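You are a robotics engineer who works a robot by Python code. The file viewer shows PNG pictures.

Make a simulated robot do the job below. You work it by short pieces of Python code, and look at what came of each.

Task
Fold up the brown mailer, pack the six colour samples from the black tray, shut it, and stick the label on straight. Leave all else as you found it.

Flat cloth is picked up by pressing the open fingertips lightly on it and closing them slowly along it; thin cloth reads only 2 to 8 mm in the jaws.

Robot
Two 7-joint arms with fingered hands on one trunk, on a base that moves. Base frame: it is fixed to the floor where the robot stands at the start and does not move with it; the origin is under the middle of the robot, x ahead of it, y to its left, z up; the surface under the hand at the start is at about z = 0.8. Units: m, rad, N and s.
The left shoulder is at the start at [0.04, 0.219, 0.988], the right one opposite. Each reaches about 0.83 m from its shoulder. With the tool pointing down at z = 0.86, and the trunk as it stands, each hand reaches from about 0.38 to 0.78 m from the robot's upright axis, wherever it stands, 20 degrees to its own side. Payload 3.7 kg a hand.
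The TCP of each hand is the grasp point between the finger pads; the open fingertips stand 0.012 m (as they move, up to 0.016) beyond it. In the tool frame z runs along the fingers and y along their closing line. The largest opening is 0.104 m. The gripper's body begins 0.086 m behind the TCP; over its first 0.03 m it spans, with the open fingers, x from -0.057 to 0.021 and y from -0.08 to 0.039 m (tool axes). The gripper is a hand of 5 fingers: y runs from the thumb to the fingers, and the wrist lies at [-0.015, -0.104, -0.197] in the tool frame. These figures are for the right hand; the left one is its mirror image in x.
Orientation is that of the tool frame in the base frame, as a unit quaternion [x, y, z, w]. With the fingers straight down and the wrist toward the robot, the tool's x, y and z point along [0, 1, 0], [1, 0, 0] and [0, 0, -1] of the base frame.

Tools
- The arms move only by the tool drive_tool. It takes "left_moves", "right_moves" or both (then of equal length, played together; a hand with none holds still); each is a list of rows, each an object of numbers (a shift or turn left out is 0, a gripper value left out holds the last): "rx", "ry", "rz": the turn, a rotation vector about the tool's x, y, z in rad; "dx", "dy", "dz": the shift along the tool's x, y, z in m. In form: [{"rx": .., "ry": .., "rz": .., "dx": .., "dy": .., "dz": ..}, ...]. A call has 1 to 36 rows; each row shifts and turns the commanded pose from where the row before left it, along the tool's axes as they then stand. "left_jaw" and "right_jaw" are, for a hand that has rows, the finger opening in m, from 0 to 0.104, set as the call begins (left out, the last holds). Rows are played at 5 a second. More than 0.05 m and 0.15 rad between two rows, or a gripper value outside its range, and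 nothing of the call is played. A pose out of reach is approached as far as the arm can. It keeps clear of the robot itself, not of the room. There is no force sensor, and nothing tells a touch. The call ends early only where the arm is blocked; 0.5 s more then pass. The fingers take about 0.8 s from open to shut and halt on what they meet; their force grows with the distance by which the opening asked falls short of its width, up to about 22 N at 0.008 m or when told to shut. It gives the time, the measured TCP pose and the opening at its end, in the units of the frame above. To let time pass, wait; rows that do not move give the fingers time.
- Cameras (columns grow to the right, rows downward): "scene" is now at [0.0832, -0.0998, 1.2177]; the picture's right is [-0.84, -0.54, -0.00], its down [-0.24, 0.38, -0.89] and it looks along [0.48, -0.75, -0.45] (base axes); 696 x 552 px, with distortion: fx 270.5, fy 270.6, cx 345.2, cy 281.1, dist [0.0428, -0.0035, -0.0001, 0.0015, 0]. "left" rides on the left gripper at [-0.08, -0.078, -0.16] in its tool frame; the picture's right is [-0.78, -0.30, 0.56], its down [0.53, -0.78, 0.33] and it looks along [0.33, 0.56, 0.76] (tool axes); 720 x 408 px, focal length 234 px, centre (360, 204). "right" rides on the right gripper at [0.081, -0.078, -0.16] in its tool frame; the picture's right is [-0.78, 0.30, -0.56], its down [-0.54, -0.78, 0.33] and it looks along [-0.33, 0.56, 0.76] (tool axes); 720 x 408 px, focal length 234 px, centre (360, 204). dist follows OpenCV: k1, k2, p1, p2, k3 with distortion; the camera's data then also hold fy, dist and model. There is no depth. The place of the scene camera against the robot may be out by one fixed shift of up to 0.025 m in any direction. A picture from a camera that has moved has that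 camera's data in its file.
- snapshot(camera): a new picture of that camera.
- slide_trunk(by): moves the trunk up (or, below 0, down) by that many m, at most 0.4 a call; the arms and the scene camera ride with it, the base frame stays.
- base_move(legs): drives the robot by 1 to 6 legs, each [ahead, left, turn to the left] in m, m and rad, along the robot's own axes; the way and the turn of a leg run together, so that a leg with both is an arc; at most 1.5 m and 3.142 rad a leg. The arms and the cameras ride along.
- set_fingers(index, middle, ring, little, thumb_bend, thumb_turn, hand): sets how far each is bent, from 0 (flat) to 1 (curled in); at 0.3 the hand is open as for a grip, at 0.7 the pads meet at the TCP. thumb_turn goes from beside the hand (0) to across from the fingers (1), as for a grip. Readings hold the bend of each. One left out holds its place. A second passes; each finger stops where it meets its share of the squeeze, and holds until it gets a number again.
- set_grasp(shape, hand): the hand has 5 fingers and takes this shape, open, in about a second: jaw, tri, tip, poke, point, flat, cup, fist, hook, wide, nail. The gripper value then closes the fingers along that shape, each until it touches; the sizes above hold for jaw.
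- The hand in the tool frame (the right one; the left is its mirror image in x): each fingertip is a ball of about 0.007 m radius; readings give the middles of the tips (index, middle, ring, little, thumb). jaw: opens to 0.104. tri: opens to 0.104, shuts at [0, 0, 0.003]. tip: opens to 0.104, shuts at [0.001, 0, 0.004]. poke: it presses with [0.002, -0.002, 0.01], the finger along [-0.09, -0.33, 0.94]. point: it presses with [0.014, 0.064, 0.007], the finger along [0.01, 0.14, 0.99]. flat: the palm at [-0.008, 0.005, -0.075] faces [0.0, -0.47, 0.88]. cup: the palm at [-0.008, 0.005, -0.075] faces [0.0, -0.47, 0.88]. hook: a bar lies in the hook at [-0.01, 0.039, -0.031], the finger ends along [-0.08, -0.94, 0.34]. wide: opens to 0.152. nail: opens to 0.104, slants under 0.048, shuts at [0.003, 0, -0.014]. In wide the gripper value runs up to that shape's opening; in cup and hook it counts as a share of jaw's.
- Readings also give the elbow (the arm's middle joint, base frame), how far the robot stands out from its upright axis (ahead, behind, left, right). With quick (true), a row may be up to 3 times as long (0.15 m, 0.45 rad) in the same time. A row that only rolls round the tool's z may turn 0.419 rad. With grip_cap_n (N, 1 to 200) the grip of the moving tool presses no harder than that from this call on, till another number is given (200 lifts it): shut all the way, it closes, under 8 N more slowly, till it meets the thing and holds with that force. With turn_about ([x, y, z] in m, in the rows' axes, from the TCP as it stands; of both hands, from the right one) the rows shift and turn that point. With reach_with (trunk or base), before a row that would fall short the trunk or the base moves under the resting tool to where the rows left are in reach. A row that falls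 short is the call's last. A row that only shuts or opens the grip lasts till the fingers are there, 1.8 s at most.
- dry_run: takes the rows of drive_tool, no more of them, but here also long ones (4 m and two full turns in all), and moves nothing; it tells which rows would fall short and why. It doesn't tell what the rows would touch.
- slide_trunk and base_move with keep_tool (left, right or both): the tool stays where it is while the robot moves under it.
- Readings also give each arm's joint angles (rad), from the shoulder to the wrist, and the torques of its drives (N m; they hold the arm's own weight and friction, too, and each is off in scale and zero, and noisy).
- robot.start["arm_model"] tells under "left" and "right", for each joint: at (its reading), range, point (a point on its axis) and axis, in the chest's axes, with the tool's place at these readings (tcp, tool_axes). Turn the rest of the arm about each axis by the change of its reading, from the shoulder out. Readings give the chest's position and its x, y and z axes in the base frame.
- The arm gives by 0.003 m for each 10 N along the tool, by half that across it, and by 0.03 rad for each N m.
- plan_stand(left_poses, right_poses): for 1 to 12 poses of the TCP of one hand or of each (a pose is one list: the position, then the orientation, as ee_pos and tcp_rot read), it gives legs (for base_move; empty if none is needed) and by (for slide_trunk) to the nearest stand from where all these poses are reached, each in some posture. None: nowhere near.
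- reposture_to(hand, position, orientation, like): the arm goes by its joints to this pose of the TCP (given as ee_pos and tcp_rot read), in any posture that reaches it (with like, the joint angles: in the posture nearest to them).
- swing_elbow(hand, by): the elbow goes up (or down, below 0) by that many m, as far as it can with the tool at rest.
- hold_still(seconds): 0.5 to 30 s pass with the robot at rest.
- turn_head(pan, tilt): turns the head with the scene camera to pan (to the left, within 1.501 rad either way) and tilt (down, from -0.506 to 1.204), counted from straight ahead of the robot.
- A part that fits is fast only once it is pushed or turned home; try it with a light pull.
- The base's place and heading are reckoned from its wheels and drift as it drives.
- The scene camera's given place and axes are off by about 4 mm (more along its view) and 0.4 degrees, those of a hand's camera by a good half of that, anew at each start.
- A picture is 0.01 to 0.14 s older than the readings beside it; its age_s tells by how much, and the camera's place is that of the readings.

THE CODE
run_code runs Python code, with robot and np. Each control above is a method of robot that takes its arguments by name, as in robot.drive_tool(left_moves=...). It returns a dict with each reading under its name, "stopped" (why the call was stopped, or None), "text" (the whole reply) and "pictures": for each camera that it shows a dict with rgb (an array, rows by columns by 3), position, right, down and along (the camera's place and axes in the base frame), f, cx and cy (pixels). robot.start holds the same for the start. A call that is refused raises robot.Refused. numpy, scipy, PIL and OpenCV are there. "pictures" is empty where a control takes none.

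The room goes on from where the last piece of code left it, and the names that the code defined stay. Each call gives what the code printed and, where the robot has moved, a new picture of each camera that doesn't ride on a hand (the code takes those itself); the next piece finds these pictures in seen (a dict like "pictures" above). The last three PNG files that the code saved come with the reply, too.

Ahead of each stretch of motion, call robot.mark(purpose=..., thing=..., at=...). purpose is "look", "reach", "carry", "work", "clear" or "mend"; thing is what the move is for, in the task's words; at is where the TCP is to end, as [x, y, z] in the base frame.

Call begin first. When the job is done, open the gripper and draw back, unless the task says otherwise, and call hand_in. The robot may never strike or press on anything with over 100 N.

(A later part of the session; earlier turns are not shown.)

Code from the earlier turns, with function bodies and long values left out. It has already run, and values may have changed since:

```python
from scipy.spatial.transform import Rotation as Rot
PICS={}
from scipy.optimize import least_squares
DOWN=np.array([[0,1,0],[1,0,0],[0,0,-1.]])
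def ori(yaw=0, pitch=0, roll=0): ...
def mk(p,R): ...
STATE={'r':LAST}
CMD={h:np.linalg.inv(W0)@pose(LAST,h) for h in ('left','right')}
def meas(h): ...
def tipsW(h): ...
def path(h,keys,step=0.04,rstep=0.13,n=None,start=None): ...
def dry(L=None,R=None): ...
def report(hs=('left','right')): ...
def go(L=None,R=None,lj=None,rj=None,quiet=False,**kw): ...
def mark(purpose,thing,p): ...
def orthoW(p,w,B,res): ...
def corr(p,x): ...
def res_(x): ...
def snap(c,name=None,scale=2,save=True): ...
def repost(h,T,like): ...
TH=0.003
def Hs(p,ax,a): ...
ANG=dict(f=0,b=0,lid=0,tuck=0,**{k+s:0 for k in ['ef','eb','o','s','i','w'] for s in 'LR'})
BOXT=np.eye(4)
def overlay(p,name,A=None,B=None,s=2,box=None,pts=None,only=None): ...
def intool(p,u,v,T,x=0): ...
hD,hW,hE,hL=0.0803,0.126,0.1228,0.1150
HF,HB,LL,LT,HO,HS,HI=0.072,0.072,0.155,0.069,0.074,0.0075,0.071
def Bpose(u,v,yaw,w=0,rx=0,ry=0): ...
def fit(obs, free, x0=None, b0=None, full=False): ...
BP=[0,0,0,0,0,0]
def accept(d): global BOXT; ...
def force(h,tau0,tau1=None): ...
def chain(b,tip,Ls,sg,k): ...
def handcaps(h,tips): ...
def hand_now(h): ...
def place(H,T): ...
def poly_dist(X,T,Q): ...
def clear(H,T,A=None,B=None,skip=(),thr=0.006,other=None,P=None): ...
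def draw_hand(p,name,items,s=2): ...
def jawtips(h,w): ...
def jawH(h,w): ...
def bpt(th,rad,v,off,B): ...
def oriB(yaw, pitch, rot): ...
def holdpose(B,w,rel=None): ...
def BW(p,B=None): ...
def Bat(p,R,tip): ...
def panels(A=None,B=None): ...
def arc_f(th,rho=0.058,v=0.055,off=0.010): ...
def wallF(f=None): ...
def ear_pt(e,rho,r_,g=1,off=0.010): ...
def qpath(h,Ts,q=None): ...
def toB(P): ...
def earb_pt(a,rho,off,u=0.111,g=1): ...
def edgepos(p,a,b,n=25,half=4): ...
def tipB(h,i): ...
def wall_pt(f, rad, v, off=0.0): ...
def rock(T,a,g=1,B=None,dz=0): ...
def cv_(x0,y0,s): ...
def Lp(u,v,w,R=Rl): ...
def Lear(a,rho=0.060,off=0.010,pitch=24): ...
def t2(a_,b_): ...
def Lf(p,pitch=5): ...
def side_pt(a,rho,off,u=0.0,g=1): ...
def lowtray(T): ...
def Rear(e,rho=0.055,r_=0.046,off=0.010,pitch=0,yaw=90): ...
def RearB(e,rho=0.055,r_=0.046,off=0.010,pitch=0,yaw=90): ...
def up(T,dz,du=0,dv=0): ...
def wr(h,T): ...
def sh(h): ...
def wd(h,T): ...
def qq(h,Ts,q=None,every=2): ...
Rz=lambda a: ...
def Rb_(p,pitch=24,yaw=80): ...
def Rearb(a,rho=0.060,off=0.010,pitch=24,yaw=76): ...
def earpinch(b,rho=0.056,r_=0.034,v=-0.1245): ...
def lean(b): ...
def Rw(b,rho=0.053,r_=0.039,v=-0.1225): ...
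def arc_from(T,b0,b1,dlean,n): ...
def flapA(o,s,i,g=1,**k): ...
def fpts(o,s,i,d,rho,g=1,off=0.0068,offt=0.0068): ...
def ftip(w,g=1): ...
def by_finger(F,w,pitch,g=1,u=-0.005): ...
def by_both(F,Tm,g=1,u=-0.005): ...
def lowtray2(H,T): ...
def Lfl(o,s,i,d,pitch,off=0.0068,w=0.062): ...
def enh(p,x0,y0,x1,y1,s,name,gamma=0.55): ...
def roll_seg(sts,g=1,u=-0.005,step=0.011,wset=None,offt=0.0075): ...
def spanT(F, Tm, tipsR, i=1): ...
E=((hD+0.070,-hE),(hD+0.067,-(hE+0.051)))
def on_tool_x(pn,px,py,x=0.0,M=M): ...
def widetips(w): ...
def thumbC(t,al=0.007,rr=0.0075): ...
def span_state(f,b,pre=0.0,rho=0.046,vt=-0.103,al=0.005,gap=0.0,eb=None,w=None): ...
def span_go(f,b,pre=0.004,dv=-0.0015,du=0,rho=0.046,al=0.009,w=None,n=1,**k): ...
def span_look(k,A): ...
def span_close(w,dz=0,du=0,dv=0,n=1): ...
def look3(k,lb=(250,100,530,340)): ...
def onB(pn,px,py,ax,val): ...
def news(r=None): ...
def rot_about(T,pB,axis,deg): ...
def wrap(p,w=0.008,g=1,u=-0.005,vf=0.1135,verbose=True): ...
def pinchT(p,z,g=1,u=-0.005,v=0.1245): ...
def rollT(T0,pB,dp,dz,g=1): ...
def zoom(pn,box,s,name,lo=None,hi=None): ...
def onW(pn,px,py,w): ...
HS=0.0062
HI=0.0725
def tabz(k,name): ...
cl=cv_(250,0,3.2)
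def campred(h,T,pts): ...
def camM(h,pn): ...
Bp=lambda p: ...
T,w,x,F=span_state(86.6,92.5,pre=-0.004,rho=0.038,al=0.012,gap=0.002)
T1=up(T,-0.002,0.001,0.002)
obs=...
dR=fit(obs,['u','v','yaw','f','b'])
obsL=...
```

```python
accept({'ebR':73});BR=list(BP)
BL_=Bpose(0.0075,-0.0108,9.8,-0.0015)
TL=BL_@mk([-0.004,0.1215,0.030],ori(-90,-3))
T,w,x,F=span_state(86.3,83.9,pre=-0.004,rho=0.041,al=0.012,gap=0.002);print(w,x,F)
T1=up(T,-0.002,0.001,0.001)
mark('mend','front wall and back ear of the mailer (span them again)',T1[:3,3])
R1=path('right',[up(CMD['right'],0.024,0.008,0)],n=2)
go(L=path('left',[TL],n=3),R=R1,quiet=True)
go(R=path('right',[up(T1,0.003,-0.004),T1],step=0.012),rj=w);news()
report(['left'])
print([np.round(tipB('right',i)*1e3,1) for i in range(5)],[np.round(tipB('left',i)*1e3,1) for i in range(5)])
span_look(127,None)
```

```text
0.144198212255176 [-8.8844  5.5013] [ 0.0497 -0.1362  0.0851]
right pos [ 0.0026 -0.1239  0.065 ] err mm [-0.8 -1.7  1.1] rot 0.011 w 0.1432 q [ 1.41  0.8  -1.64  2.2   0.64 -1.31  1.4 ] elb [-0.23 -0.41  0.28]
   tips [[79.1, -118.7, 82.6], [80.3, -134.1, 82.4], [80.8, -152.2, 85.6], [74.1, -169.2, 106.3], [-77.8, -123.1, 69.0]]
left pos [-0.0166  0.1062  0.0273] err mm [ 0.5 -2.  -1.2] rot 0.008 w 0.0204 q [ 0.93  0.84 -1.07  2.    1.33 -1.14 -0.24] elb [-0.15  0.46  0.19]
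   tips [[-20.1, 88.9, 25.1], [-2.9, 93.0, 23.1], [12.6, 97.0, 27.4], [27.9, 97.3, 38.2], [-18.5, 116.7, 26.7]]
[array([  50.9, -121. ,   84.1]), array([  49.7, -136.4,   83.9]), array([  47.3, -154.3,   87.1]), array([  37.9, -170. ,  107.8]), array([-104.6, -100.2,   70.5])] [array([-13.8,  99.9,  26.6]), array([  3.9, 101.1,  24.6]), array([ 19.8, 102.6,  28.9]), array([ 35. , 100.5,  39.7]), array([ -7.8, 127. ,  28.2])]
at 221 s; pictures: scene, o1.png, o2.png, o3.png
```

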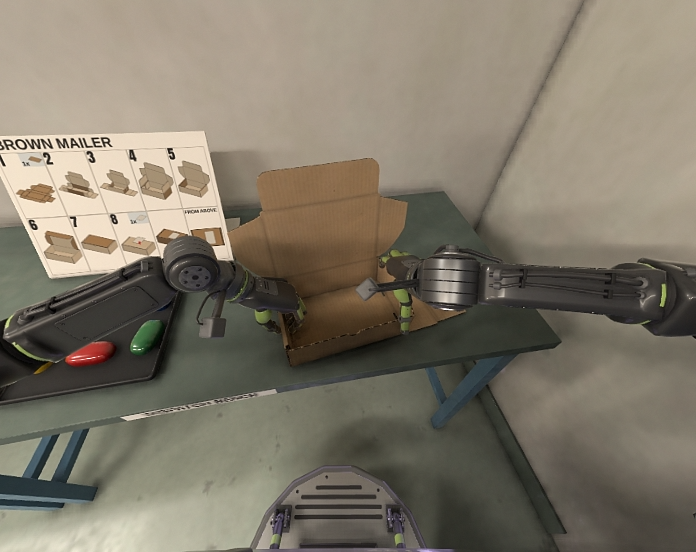

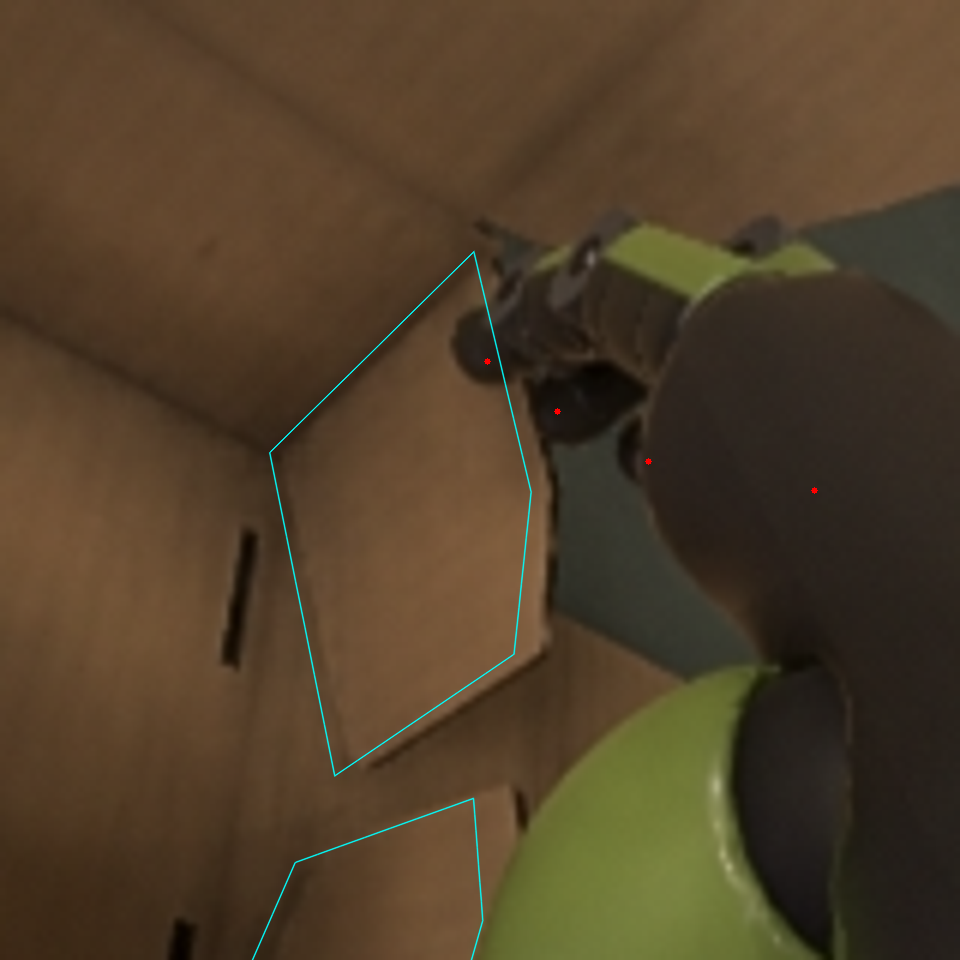

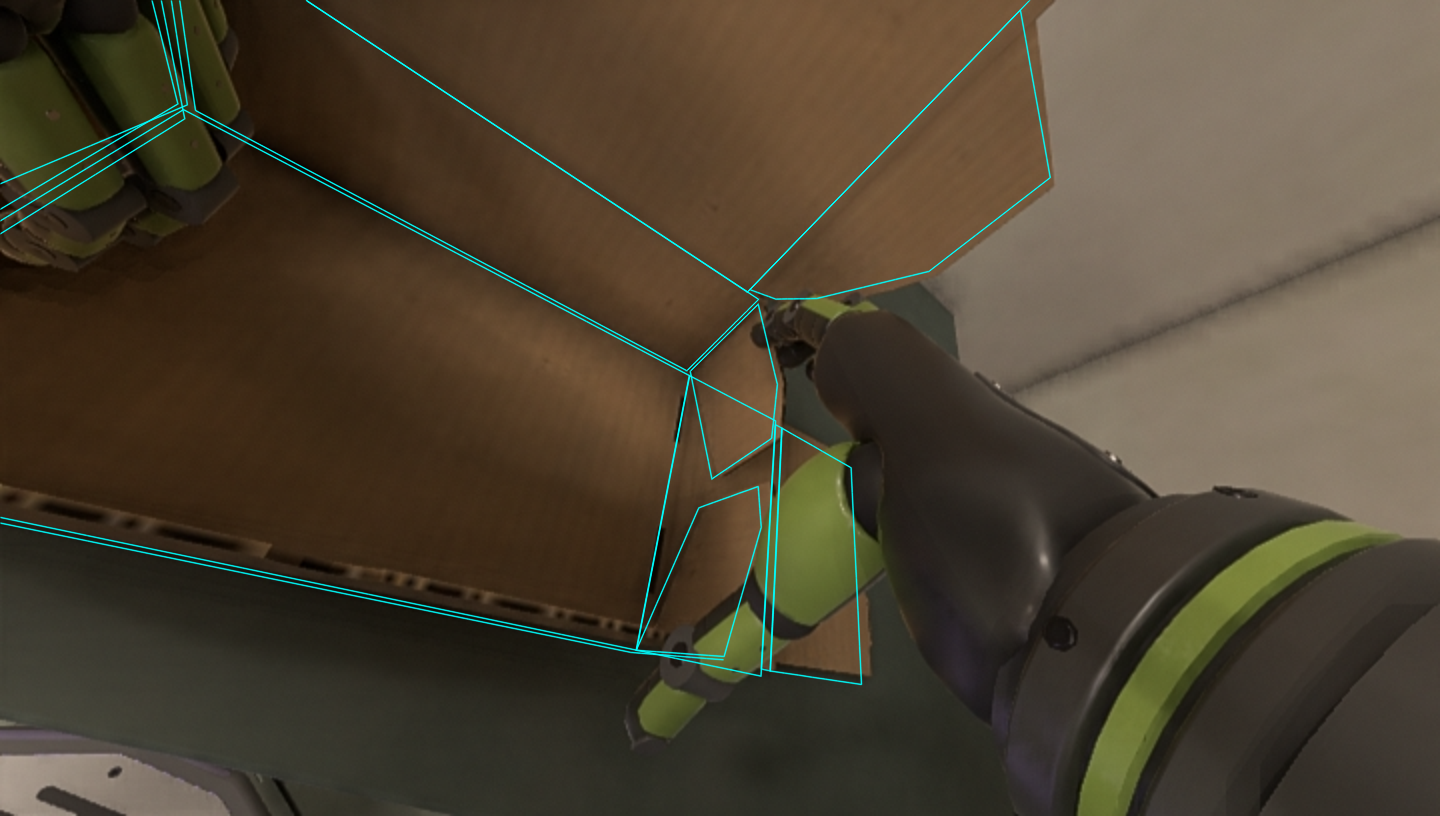

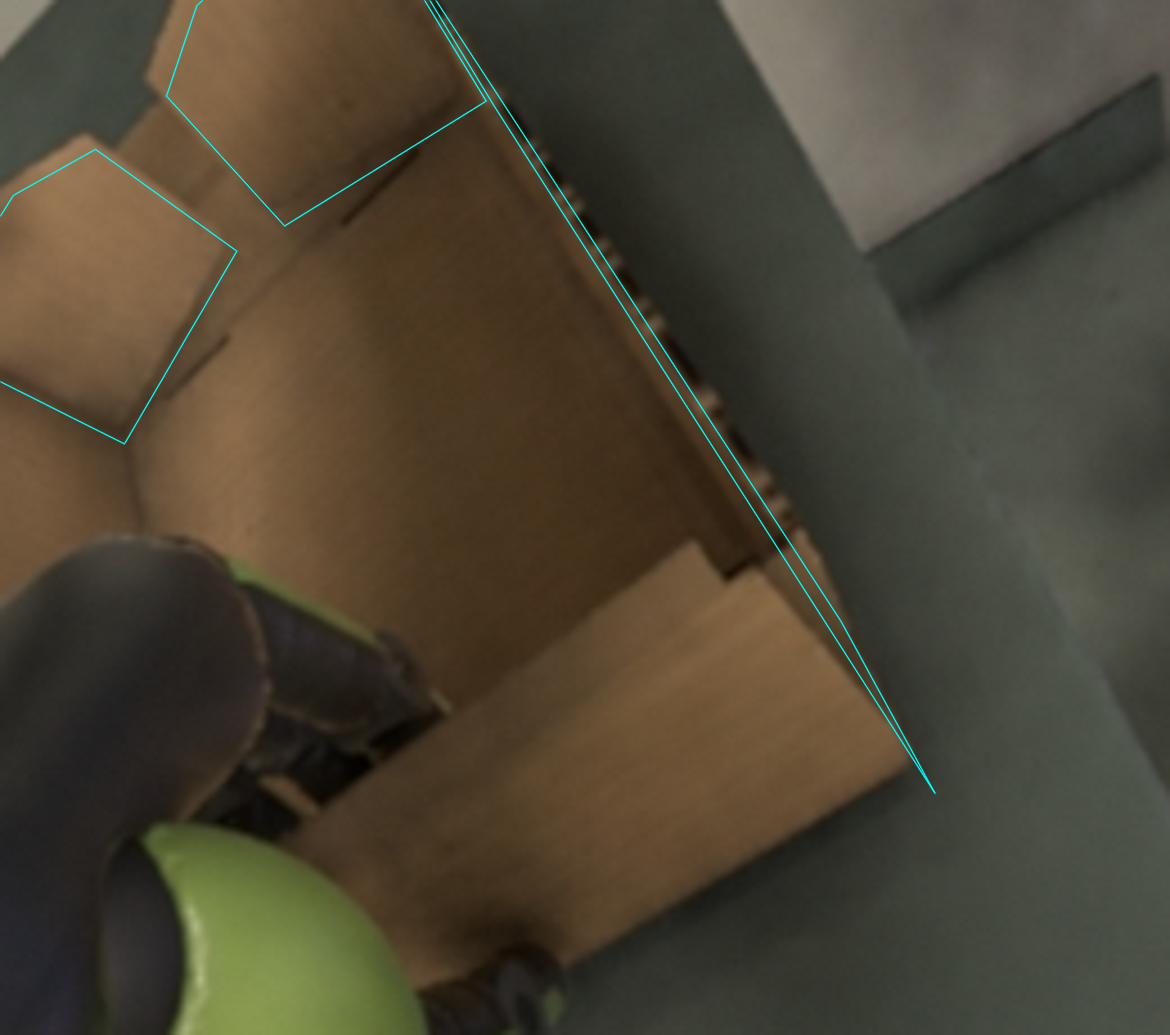

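```python
enh(PICS['r127'],0,0,720,408,2,'o1',0.55)
c=cv_(300,110,6);c3=cv_(250,40,4.5)
obs=[('r127','base',(0.0585,-0.1203,TH),*c(250,530)),('r127','base',(0.0265,-0.1203,TH),*c(230,665)),('r127','base',(-0.0265,-0.1203,TH),*c(184,921)),('r127','base',(-0.0585,-0.1203,TH),654,590),
('r127','f',((-hD-HF,-hE),(-hD-HF,hE)),0,491),('r127','f',((-hD-HF,-hE),(-hD-HF,hE)),640,628),
('r127','base',((hD,-hE,TH),(hD,hE,TH)),250,142),
('r127','lid',(hD+HB,-hL),*c(480,224)),('r127','wR',(hD+HB+0.126,-(hL+0.064),TH),1054,184),('r127','ebR',(hD+0.054,-(hE+0.075)),*c(547,650)),('r127','ebR',(hD+0.003,-(hE+0.075)),*c(372,768)),('r127','ebR',E,*c(535,420)),('r127','iR',(-0.0737,-(hW+HO+HS+HI),TH),871,675)]
dR=fit(obs,['u','v','yaw','f','b','ebR']);accept(dR)
obsL=[('l127','oL',(-hD,hW,0),*c3(912,765)),('l127','oL',(-hD,hW+HO,0),*c3(760,567)),('l127','oL',((-hD,hW,0),(hD,hW,0)),*c3(570,962)),
('l127','base',(0.0585,-0.1203,TH),*c3(170,398)),('l127','base',(0.0265,-0.1203,TH),*c3(228,338)),('l127','base',(-0.0265,-0.1203,TH),*c3(344,224)),('l127','base',(-0.0585,-0.1203,TH),*c3(420,152))]
dL=fit(obsL,['u','v','yaw','oL'])
print([np.round(tipB('left',i)*1e3,1) for i in range(5)],[np.round(tipB('right',i)*1e3,1) for i in range(5)])
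P=panels(None,np.eye(4))
for rho in (0.035,0.04,0.046,0.051):print(rho,(P['ebR'][0]@np.r_[hD+0.070-0.003*rho/0.051,-(hE+rho),TH/2,1])[:3].round(4))
print((P['f'][0]@np.r_[-hD-HF,-0.1,0,1])[:3].round(4))
overlay(PICS['r127'],'o2',None,s=6,box=(300,110,460,270),only=['ebR','efR','f'],pts=tipsW('right'))
```

```text
{'u': 0.0126, 'v': -0.0141, 'yaw': 9.9894, 'f': 86.4915, 'b': 84.4173, 'ebR': 71.8849} res [ 1.4 -0.1  0.9 -0.5  0.9  0.5 -1.   0.8 -0.   0.  -0.5 -2.3 -0.9  1.
 -0.6  0.1  0.4 -0.6  0.2  1.1 -0.1 -0.2]
{'u': 0.0115, 'v': -0.0182, 'yaw': 10.0351, 'oL': 93.9199} res [ 0.7 -0.3 -0.5  0.3  0.7 -1.3 -0.3  0.  -0.7 -0.2 -0.1 -0.3 -0.4]
[array([-14.4, 107.2,  26.6]), array([  3.3, 108.2,  24.6]), array([ 19.2, 109.4,  28.9]), array([ 34.4, 107.1,  39.7]), array([ -8. , 134.2,  28.2])] [array([  47.3, -114.5,   84.1]), array([  45.9, -129.9,   83.9]), array([  43.2, -147.8,   87.1]), array([  33.6, -163.4,  107.8]), array([-107.9,  -91.6,   70.5])]
0.035 [ 0.0543 -0.1351  0.0738]
0.04 [ 0.0495 -0.1367  0.074 ]
0.046 [ 0.0438 -0.1385  0.0742]
0.051 [ 0.039  -0.1401  0.0744]
[-0.0877 -0.1     0.0747]
at 221 s; pictures: o1.png, o2.png
```

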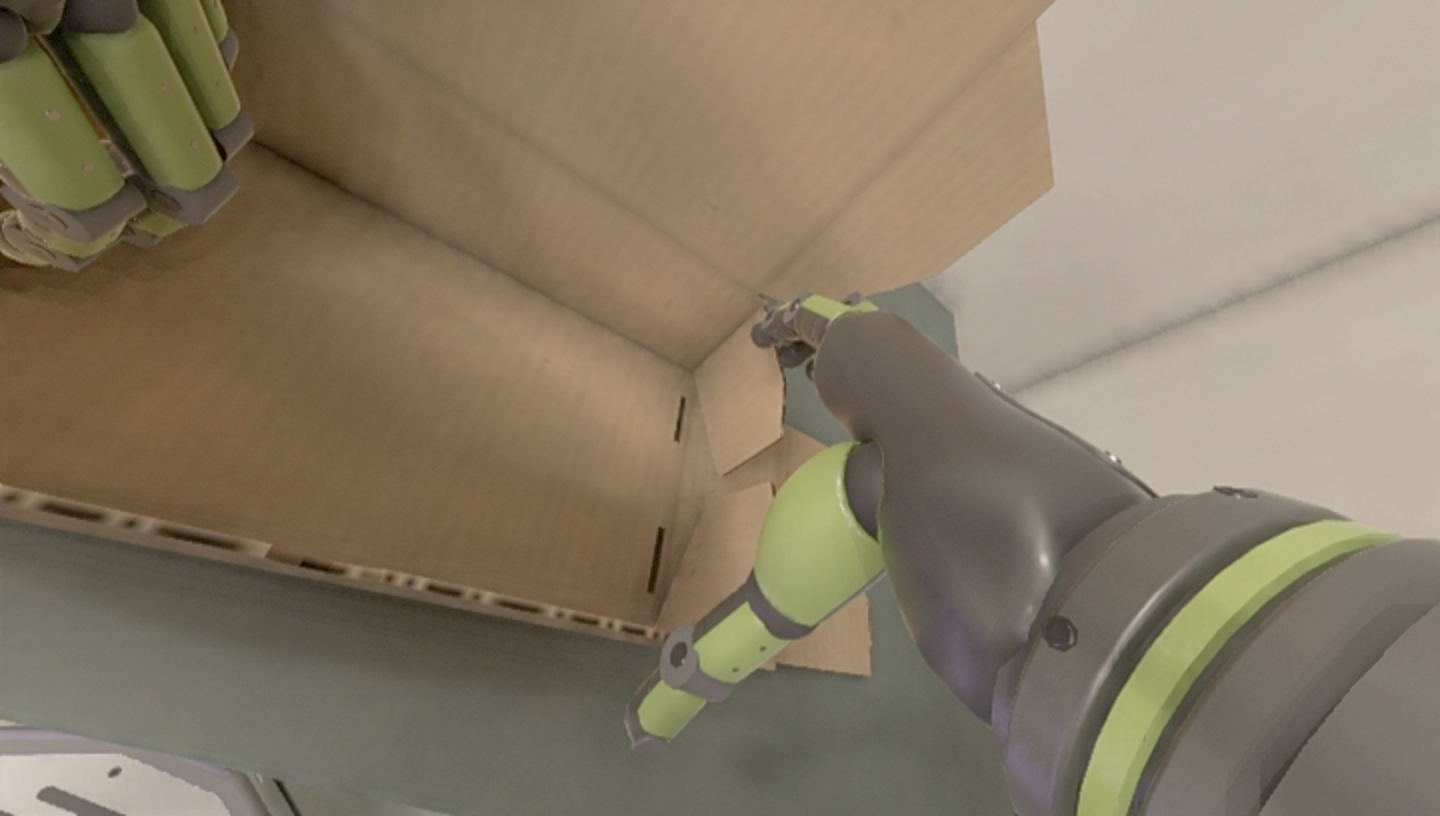

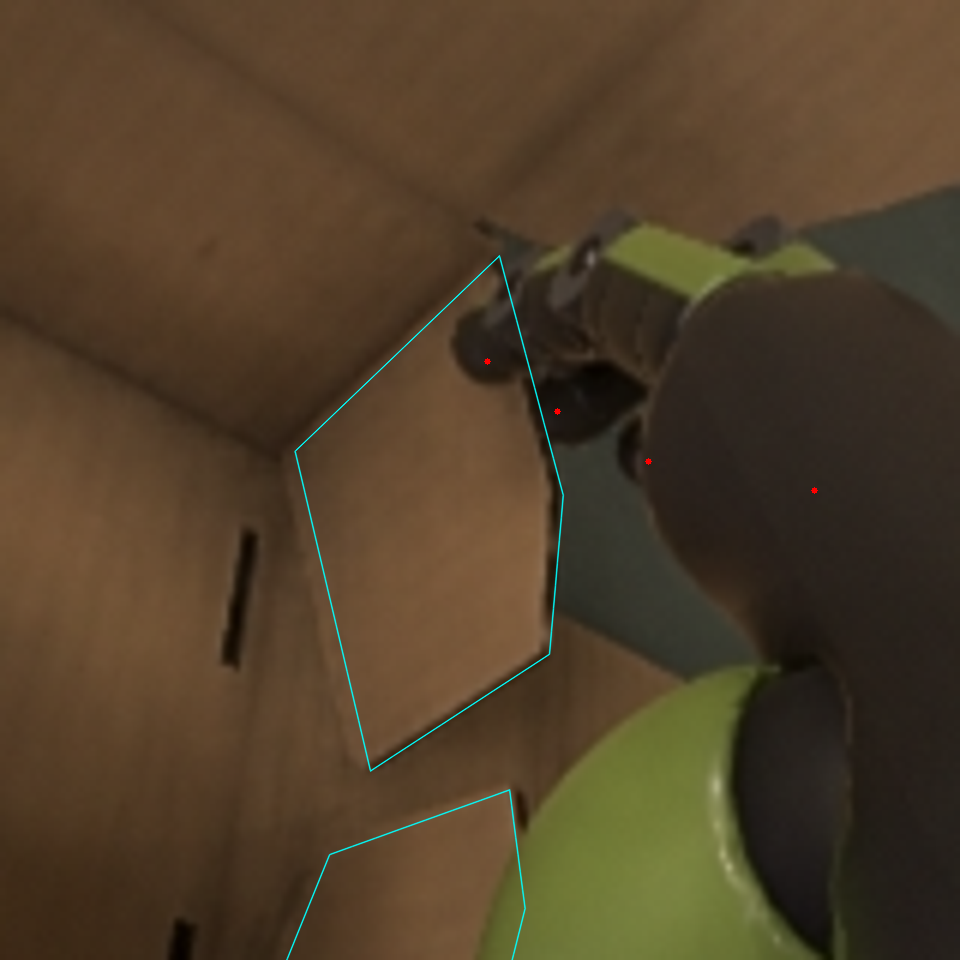

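```python
snap('scene','s127',save=False)
overlay(PICS['s127'],'o1',{'oL':90},s=11,box=(255,295,335,380),only=['base','oL','iL','f'],pts=tipsW('left'))
zoom('s127',(255,295,335,380),11,'o2')
overlay(PICS['l127'],'o3',{'oL':90},Bpose(0.0115,-0.0182,10.03,-0.0015),s=4,box=(240,100,500,340),only=['base','oL','f','sL'],pts=tipsW('left'))
```

```text
at 221 s; pictures: o1.png, o2.png, o3.png
```

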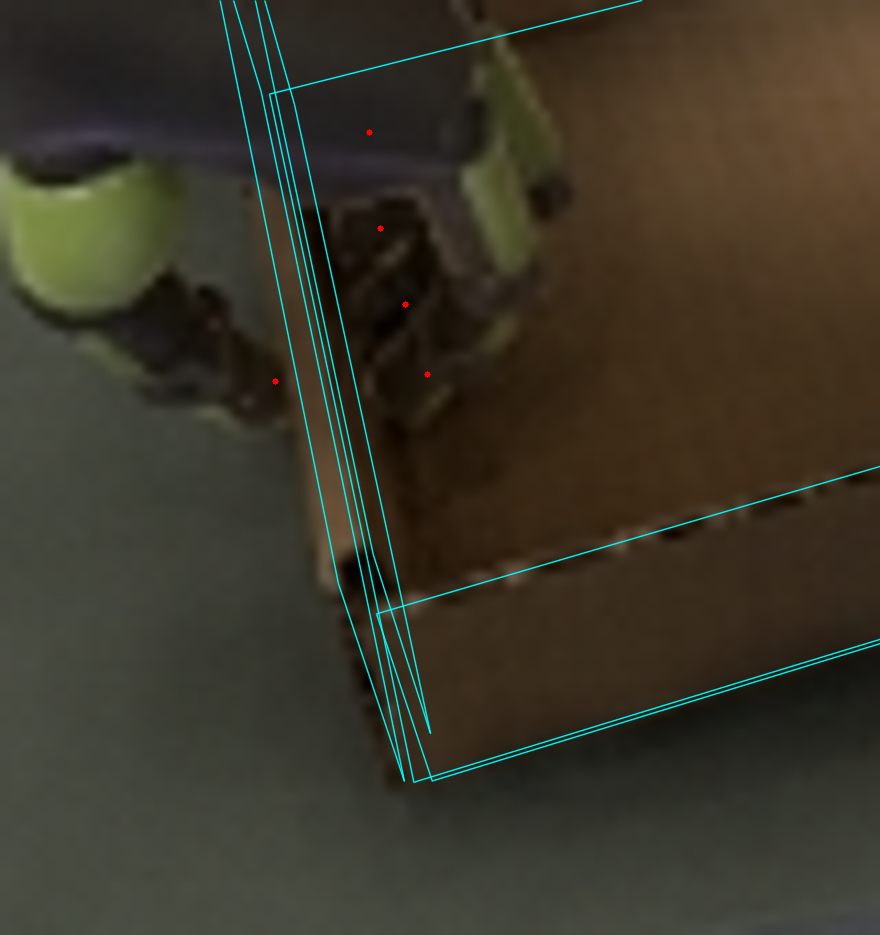

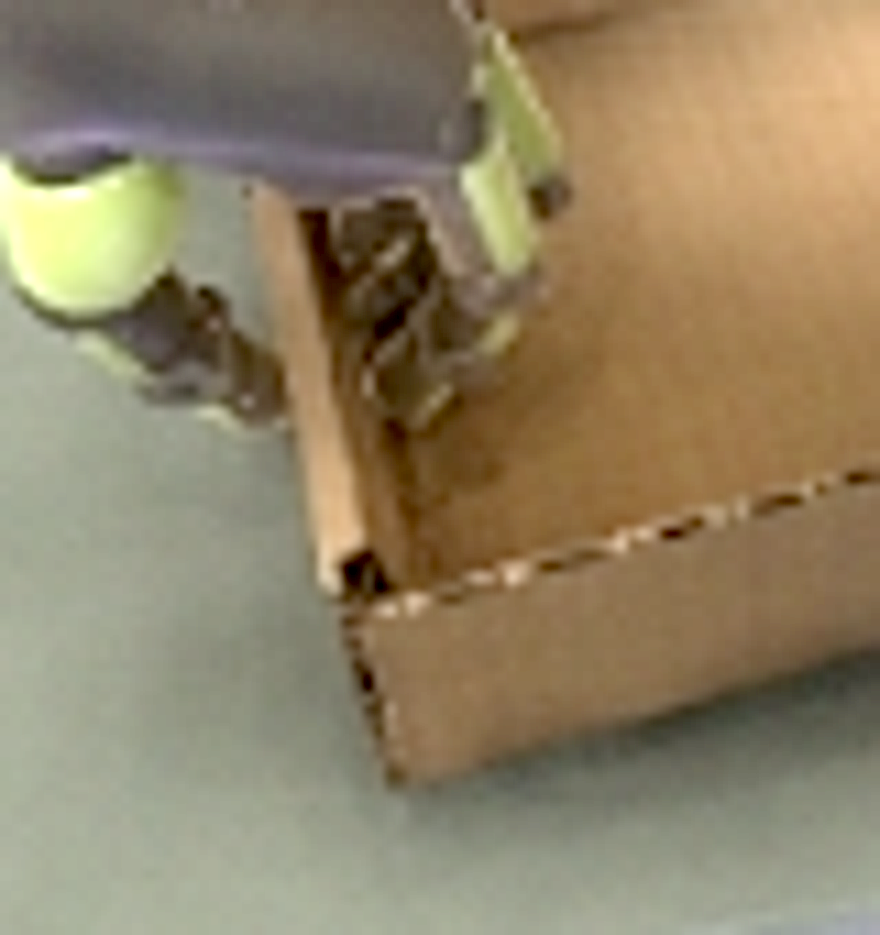

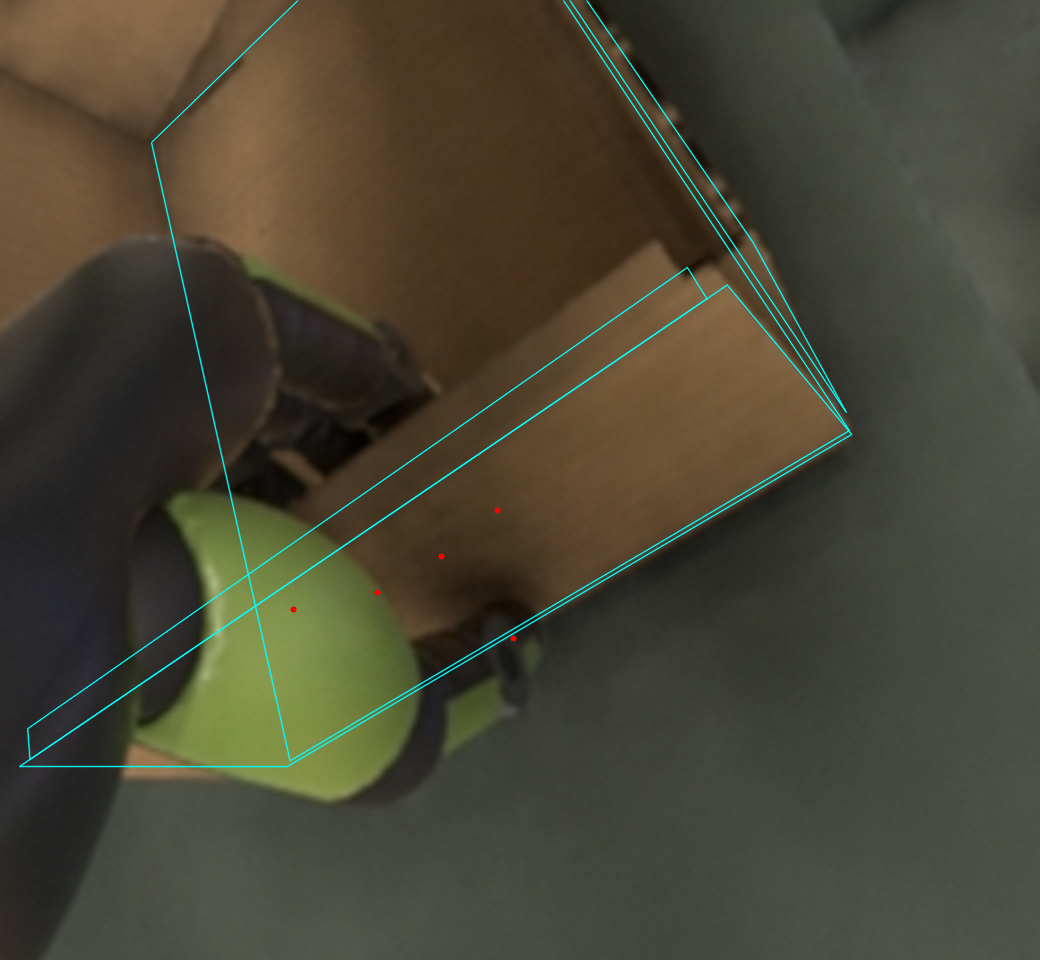

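```python
def span_close(w,dz=0,du=0,dv=0,n=1,**kw):
    d=BOXT[:3,:3]@[du,dv,dz];T=up(CMD['right'],d[2],d[0],d[1]);go(R=path('right',[T],n=n),rj=w,quiet=True,**kw);M=meas('right');print('w',round(w,4),STATE['r']['right_gripper_width'],'err',np.round((M[:3,3]-T[:3,3])*1e3,1),'mid',np.round(tipB('right',1)*1e3,1),'th',np.round(tipB('right',4)*1e3,1))
    print('   ',np.round(np.array(STATE['r']['right_fingertips'])*1e3,1).tolist())
k=BOXT[:3,:3]@[0.005,-0.0045,0];T=up(CMD['right'],0,k[0],k[1]);T2=up(T,-0.008)
go(R=[T,T2],quiet=True);print(np.round(tipB('right',1)*1e3,1),np.round(tipB('right',4)*1e3,1),np.round((meas('right')[:3,3]-T2[:3,3])*1e3,1))
span_close(0.130,dz=0.001,du=0.002,n=1)
span_look(128,None)
```

```text
[  49.6 -137.1   78.9] [-107.1  -98.7   66.5] [-2.6 -3.3  4.3]
w 0.13 0.1406 err [-0.6 -1.7  3.3] mid [  48.5 -134.    75.3] th [-100.6  -97.1   65.2]
    [[5.7, 72.5, -5.4], [-10.8, 74.1, -6.7], [-26.8, 71.7, -7.5], [-43.0, 66.3, -26.2], [0.0, -79.3, -10.9]]
at 223 s; pictures: scene, o1.png, o2.png, o3.png
```

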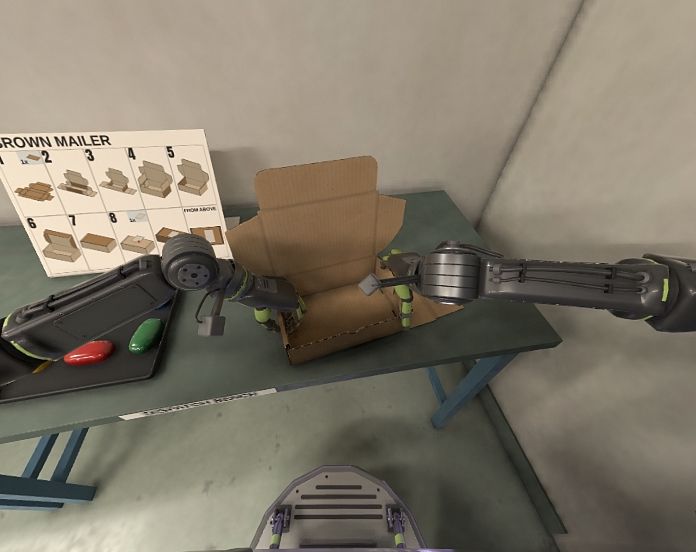

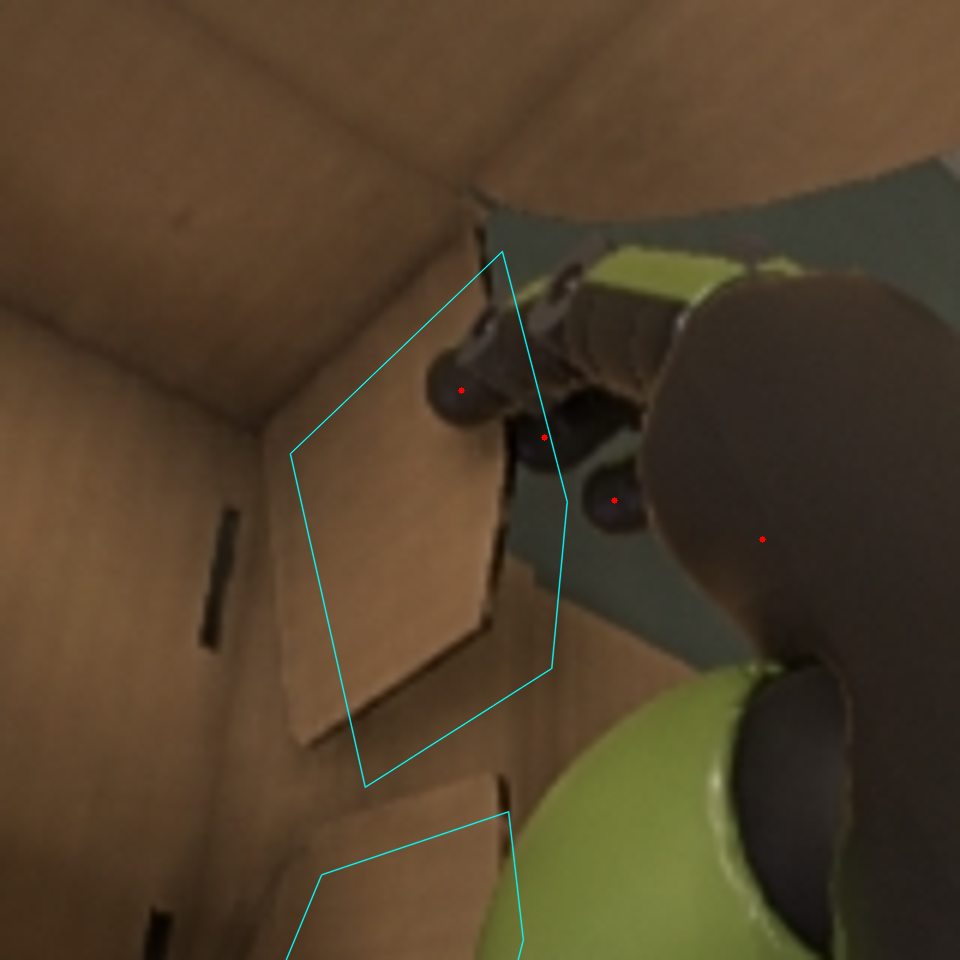

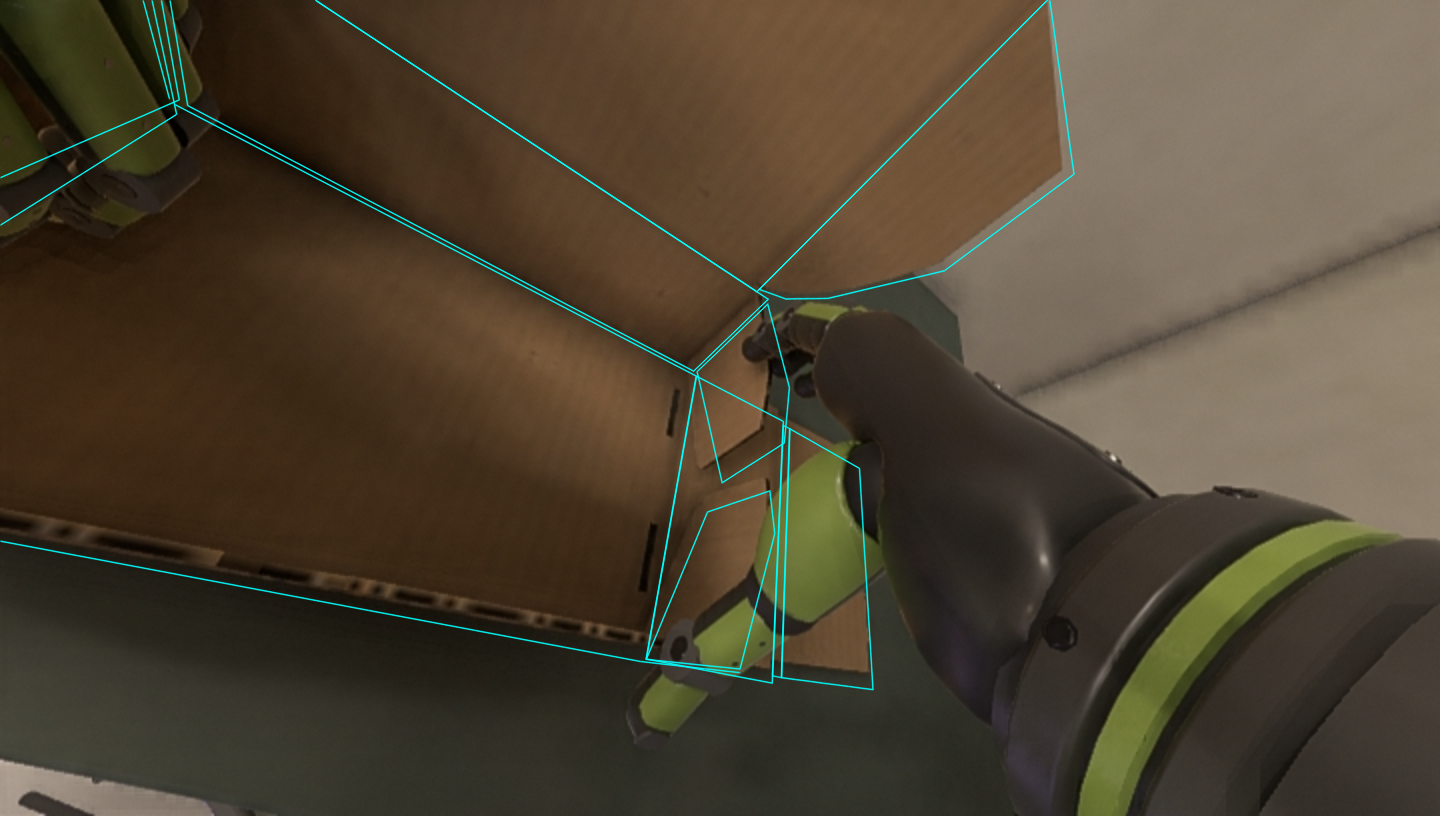

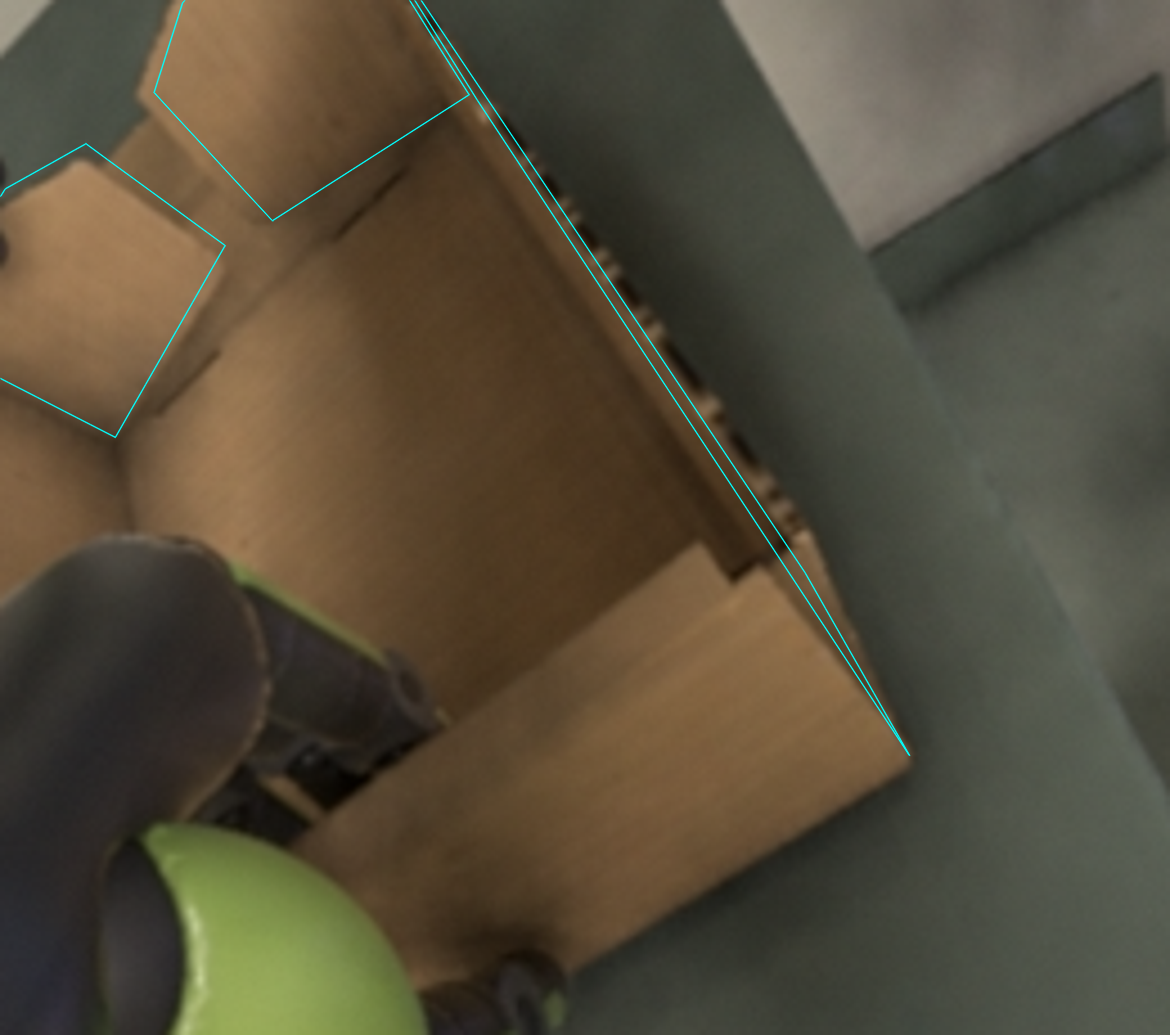

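```python
c=cv_(300,110,6)
obs=[('r128','base',(0.0585,-0.1203,TH),*c(232,508)),('r128','base',(0.0265,-0.1203,TH),*c(208,649)),('r128','base',(-0.0265,-0.1203,TH),*c(161,912)),('r128','base',(-0.0585,-0.1203,TH),643,591),
('r128','f',((-hD-HF,-hE),(-hD-HF,hE)),0,517),('r128','f',((-hD-HF,-hE),(-hD-HF,hE)),640,636),
('r128','base',((hD,-hE,TH),(hD,hE,TH)),230,133),
('r128','lid',(hD+HB,-hL),*c(470,189)),('r128','wR',(hD+HB+0.126,-(hL+0.064),TH),1062,168),('r128','ebR',(hD+0.054,-(hE+0.075)),*c(488,625)),('r128','ebR',(hD+0.003,-(hE+0.075)),*c(309,747)),('r128','ebR',E,*c(508,450)),('r128','iR',(-0.0737,-(hW+HO+HS+HI),TH),870,673)]
dR=fit(obs,['u','v','yaw','f','b','ebR']);accept(dR)
print([np.round(tipB('right',i)*1e3,1) for i in range(5)])
def oriR(yaw,pitch,roll):return Rot.from_euler('z',yaw,degrees=True).as_matrix()@Rot.from_euler('y',-pitch,degrees=True).as_matrix()@Rot.from_euler('x',roll,degrees=True).as_matrix()@DOWN
def span2(f,b,pre=0.0,rho=0.040,vt=-0.098,al=0.012,gap=0.0,eb=84,w=None,roll=38,off=0.0045):
    P=panels({'f':f,'b':b,'ebR':eb},np.eye(4));F=(P['ebR'][0]@np.r_[hD+0.070-0.003*rho/0.051+0.006,-(hE+rho),TH/2+off,1])[:3]-[0,0,pre]
    C=(P['f'][0]@np.r_[-hD-HF,vt,0,1])[:3]-[gap,0,0]
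    ws=np.linspace(0.09,0.16,71);D=[np.linalg.norm(widetips(w_)[0]-thumbC(widetips(w_),al)) for w_ in ws];w_=float(np.interp(np.linalg.norm(F-C),D,ws))
    t=widetips(w or w_);a_=t[0]-thumbC(t,al);b_=F-C
    x=least_squares(lambda x:oriR(x[0],x[1],roll)@a_/np.linalg.norm(a_)-b_/np.linalg.norm(b_),[0,5]).x
    return Bat(F,oriR(*x,roll),t[0]),w_,x,F
HLn=(hand_now('left'),meas('left'))
for f,b,pre in ((86.4,84.4,-0.003),(90.5,91,0.004)):
    T,w,x,F=span2(f,b,pre,eb=ANG['ebR']);Tb=np.linalg.inv(BOXT)@T
    print(w,x,F,Tb[:3,3],np.round((widetips(w)@Tb[:3,:3].T+Tb[:3,3])*1e3,1).tolist(),(Tb@[-0.015,-0.104,-0.197,1]).round(3),clear(handcaps('right',widetips(w)),T,{'f':f,'b':b},other=HLn),campred('right',T,[Bp([u,0.119,0.003]) for u in (-0.0585,-0.0265)]))
T,w,x,F=span2(86.4,84.4,-0.003,eb=ANG['ebR'],gap=0.002);P=path('right',[T],step=0.01);dry(R=P);qq('right',P)
```

```text
{'u': 0.0146, 'v': -0.0107, 'yaw': 11.0077, 'f': 86.3244, 'b': 85.1385, 'ebR': 79.6613} res [ 1.  -0.   1.  -0.7  0.8  0.7  0.3  0.4 -0.4  0.4 -1.2 -3.5 -0.8  2.6
 -2.5 -0.3  0.7 -0.6  0.8  1.1  0.6  0.4]
[array([  45.1, -121.3,   73.8]), array([  43.5, -137.8,   75.3]), array([  38. , -153. ,   75.9]), array([  28. , -167.6,   94. ]), array([-104.9,  -98.3,   65.2])]
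0.1392855309134311 [-14.9585   3.0225] [ 0.0478 -0.127   0.0832] [-0.0255 -0.107   0.0684] [[47.8, -127.0, 83.2], [45.1, -139.9, 71.7], [41.7, -154.7, 63.9], [28.5, -177.8, 68.1], [-100.2, -92.3, 71.0]] [-0.168 -0.207  0.209  1.   ] {'t1-f': 3, 't2-f': 3, 'i2-ebR': 2, 'm2-ebR': -1} [[129. 302.  23.]
 [148. 271.  25.]]
0.12453463554833992 [-17.3945  -1.0737] [ 0.0391 -0.127   0.0719] [-0.0278 -0.1096  0.067 ] [[39.1, -127.0, 71.9], [35.6, -139.5, 60.4], [30.8, -154.4, 52.8], [18.8, -176.9, 58.2], [-94.1, -90.7, 70.8]] [-0.164 -0.206  0.215  1.   ] {'t1-f': 3, 't2-f': 2, 'i2-ebR': -4, 'm2-ebR': -1} [[131. 306.  23.]
 [148. 274.  25.]]
every row is in reach
right fingertips at the last pose, as now bent (base frame): [[0.426, -0.702, 0.884], [0.424, -0.716, 0.874], [0.418, -0.728, 0.864], [0.405, -0.748, 0.869], [0.28, -0.663, 0.876]]
0 [ 0.011 -0.125  0.058] wd 0.324 [ 1.41  0.87 -1.64  2.16  0.68 -1.14  1.4 ]  margin 0.35
2 [ 0.01  -0.123  0.062] wd 0.328 [ 1.35  0.98 -1.6   2.14  0.74 -0.9   1.42]  margin 0.37
4 [ 0.009 -0.121  0.065] wd 0.338 [ 1.29  1.06 -1.57  2.1   0.82 -0.65  1.42]  margin 0.41
5 [ 0.009 -0.12   0.066] wd 0.345 [ 1.25  1.09 -1.57  2.08  0.87 -0.53  1.42]  margin 0.43
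at 223 s; pictures: scene
```

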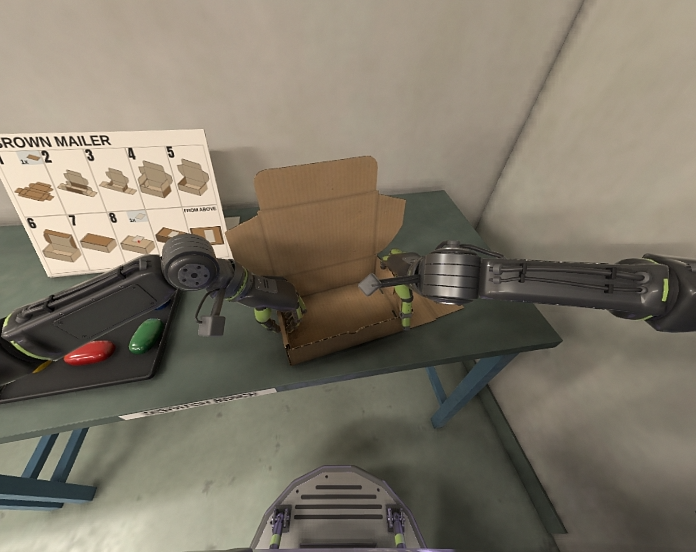

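```python
mark('mend','front wall and back ear of the mailer (span them again)',T[:3,3])
go(R=P,rj=w);news()
print([np.round(tipB('right',i)*1e3,1) for i in range(5)])
snap('right','r129',save=False);snap('left','l129',save=False)
overlay(PICS['r129'],'o1',None,s=6,box=(300,110,460,270),only=['ebR','efR','f'],pts=tipsW('right'))
enh(PICS['r129'],0,0,720,408,2,'o2',0.55)
overlay(PICS['l129'],'o3',None,s=4,box=(200,0,500,240),only=['ebR','efR','f'],pts=tipsW('right'))
```

```text
right pos [ 0.0078 -0.1208  0.0677] err mm [-1.1 -0.5  1.4] rot 0.008 w 0.1431 q [ 1.25  1.09 -1.56  2.09  0.85 -0.53  1.44] elb [-0.32 -0.46  0.26]
   tips [[83.8, -127.3, 82.8], [84.3, -139.9, 70.5], [83.8, -153.8, 64.9], [78.2, -180.5, 70.1], [-71.9, -121.0, 71.8]]
[array([  45.6, -127.6,   84.3]), array([  43.8, -140.1,   72. ]), array([  40.6, -153.7,   66.4]), array([  30. , -178.8,   71.6]), array([-106. ,  -91.7,   73.3])]
at 225 s; pictures: scene, o1.png, o2.png, o3.png
```

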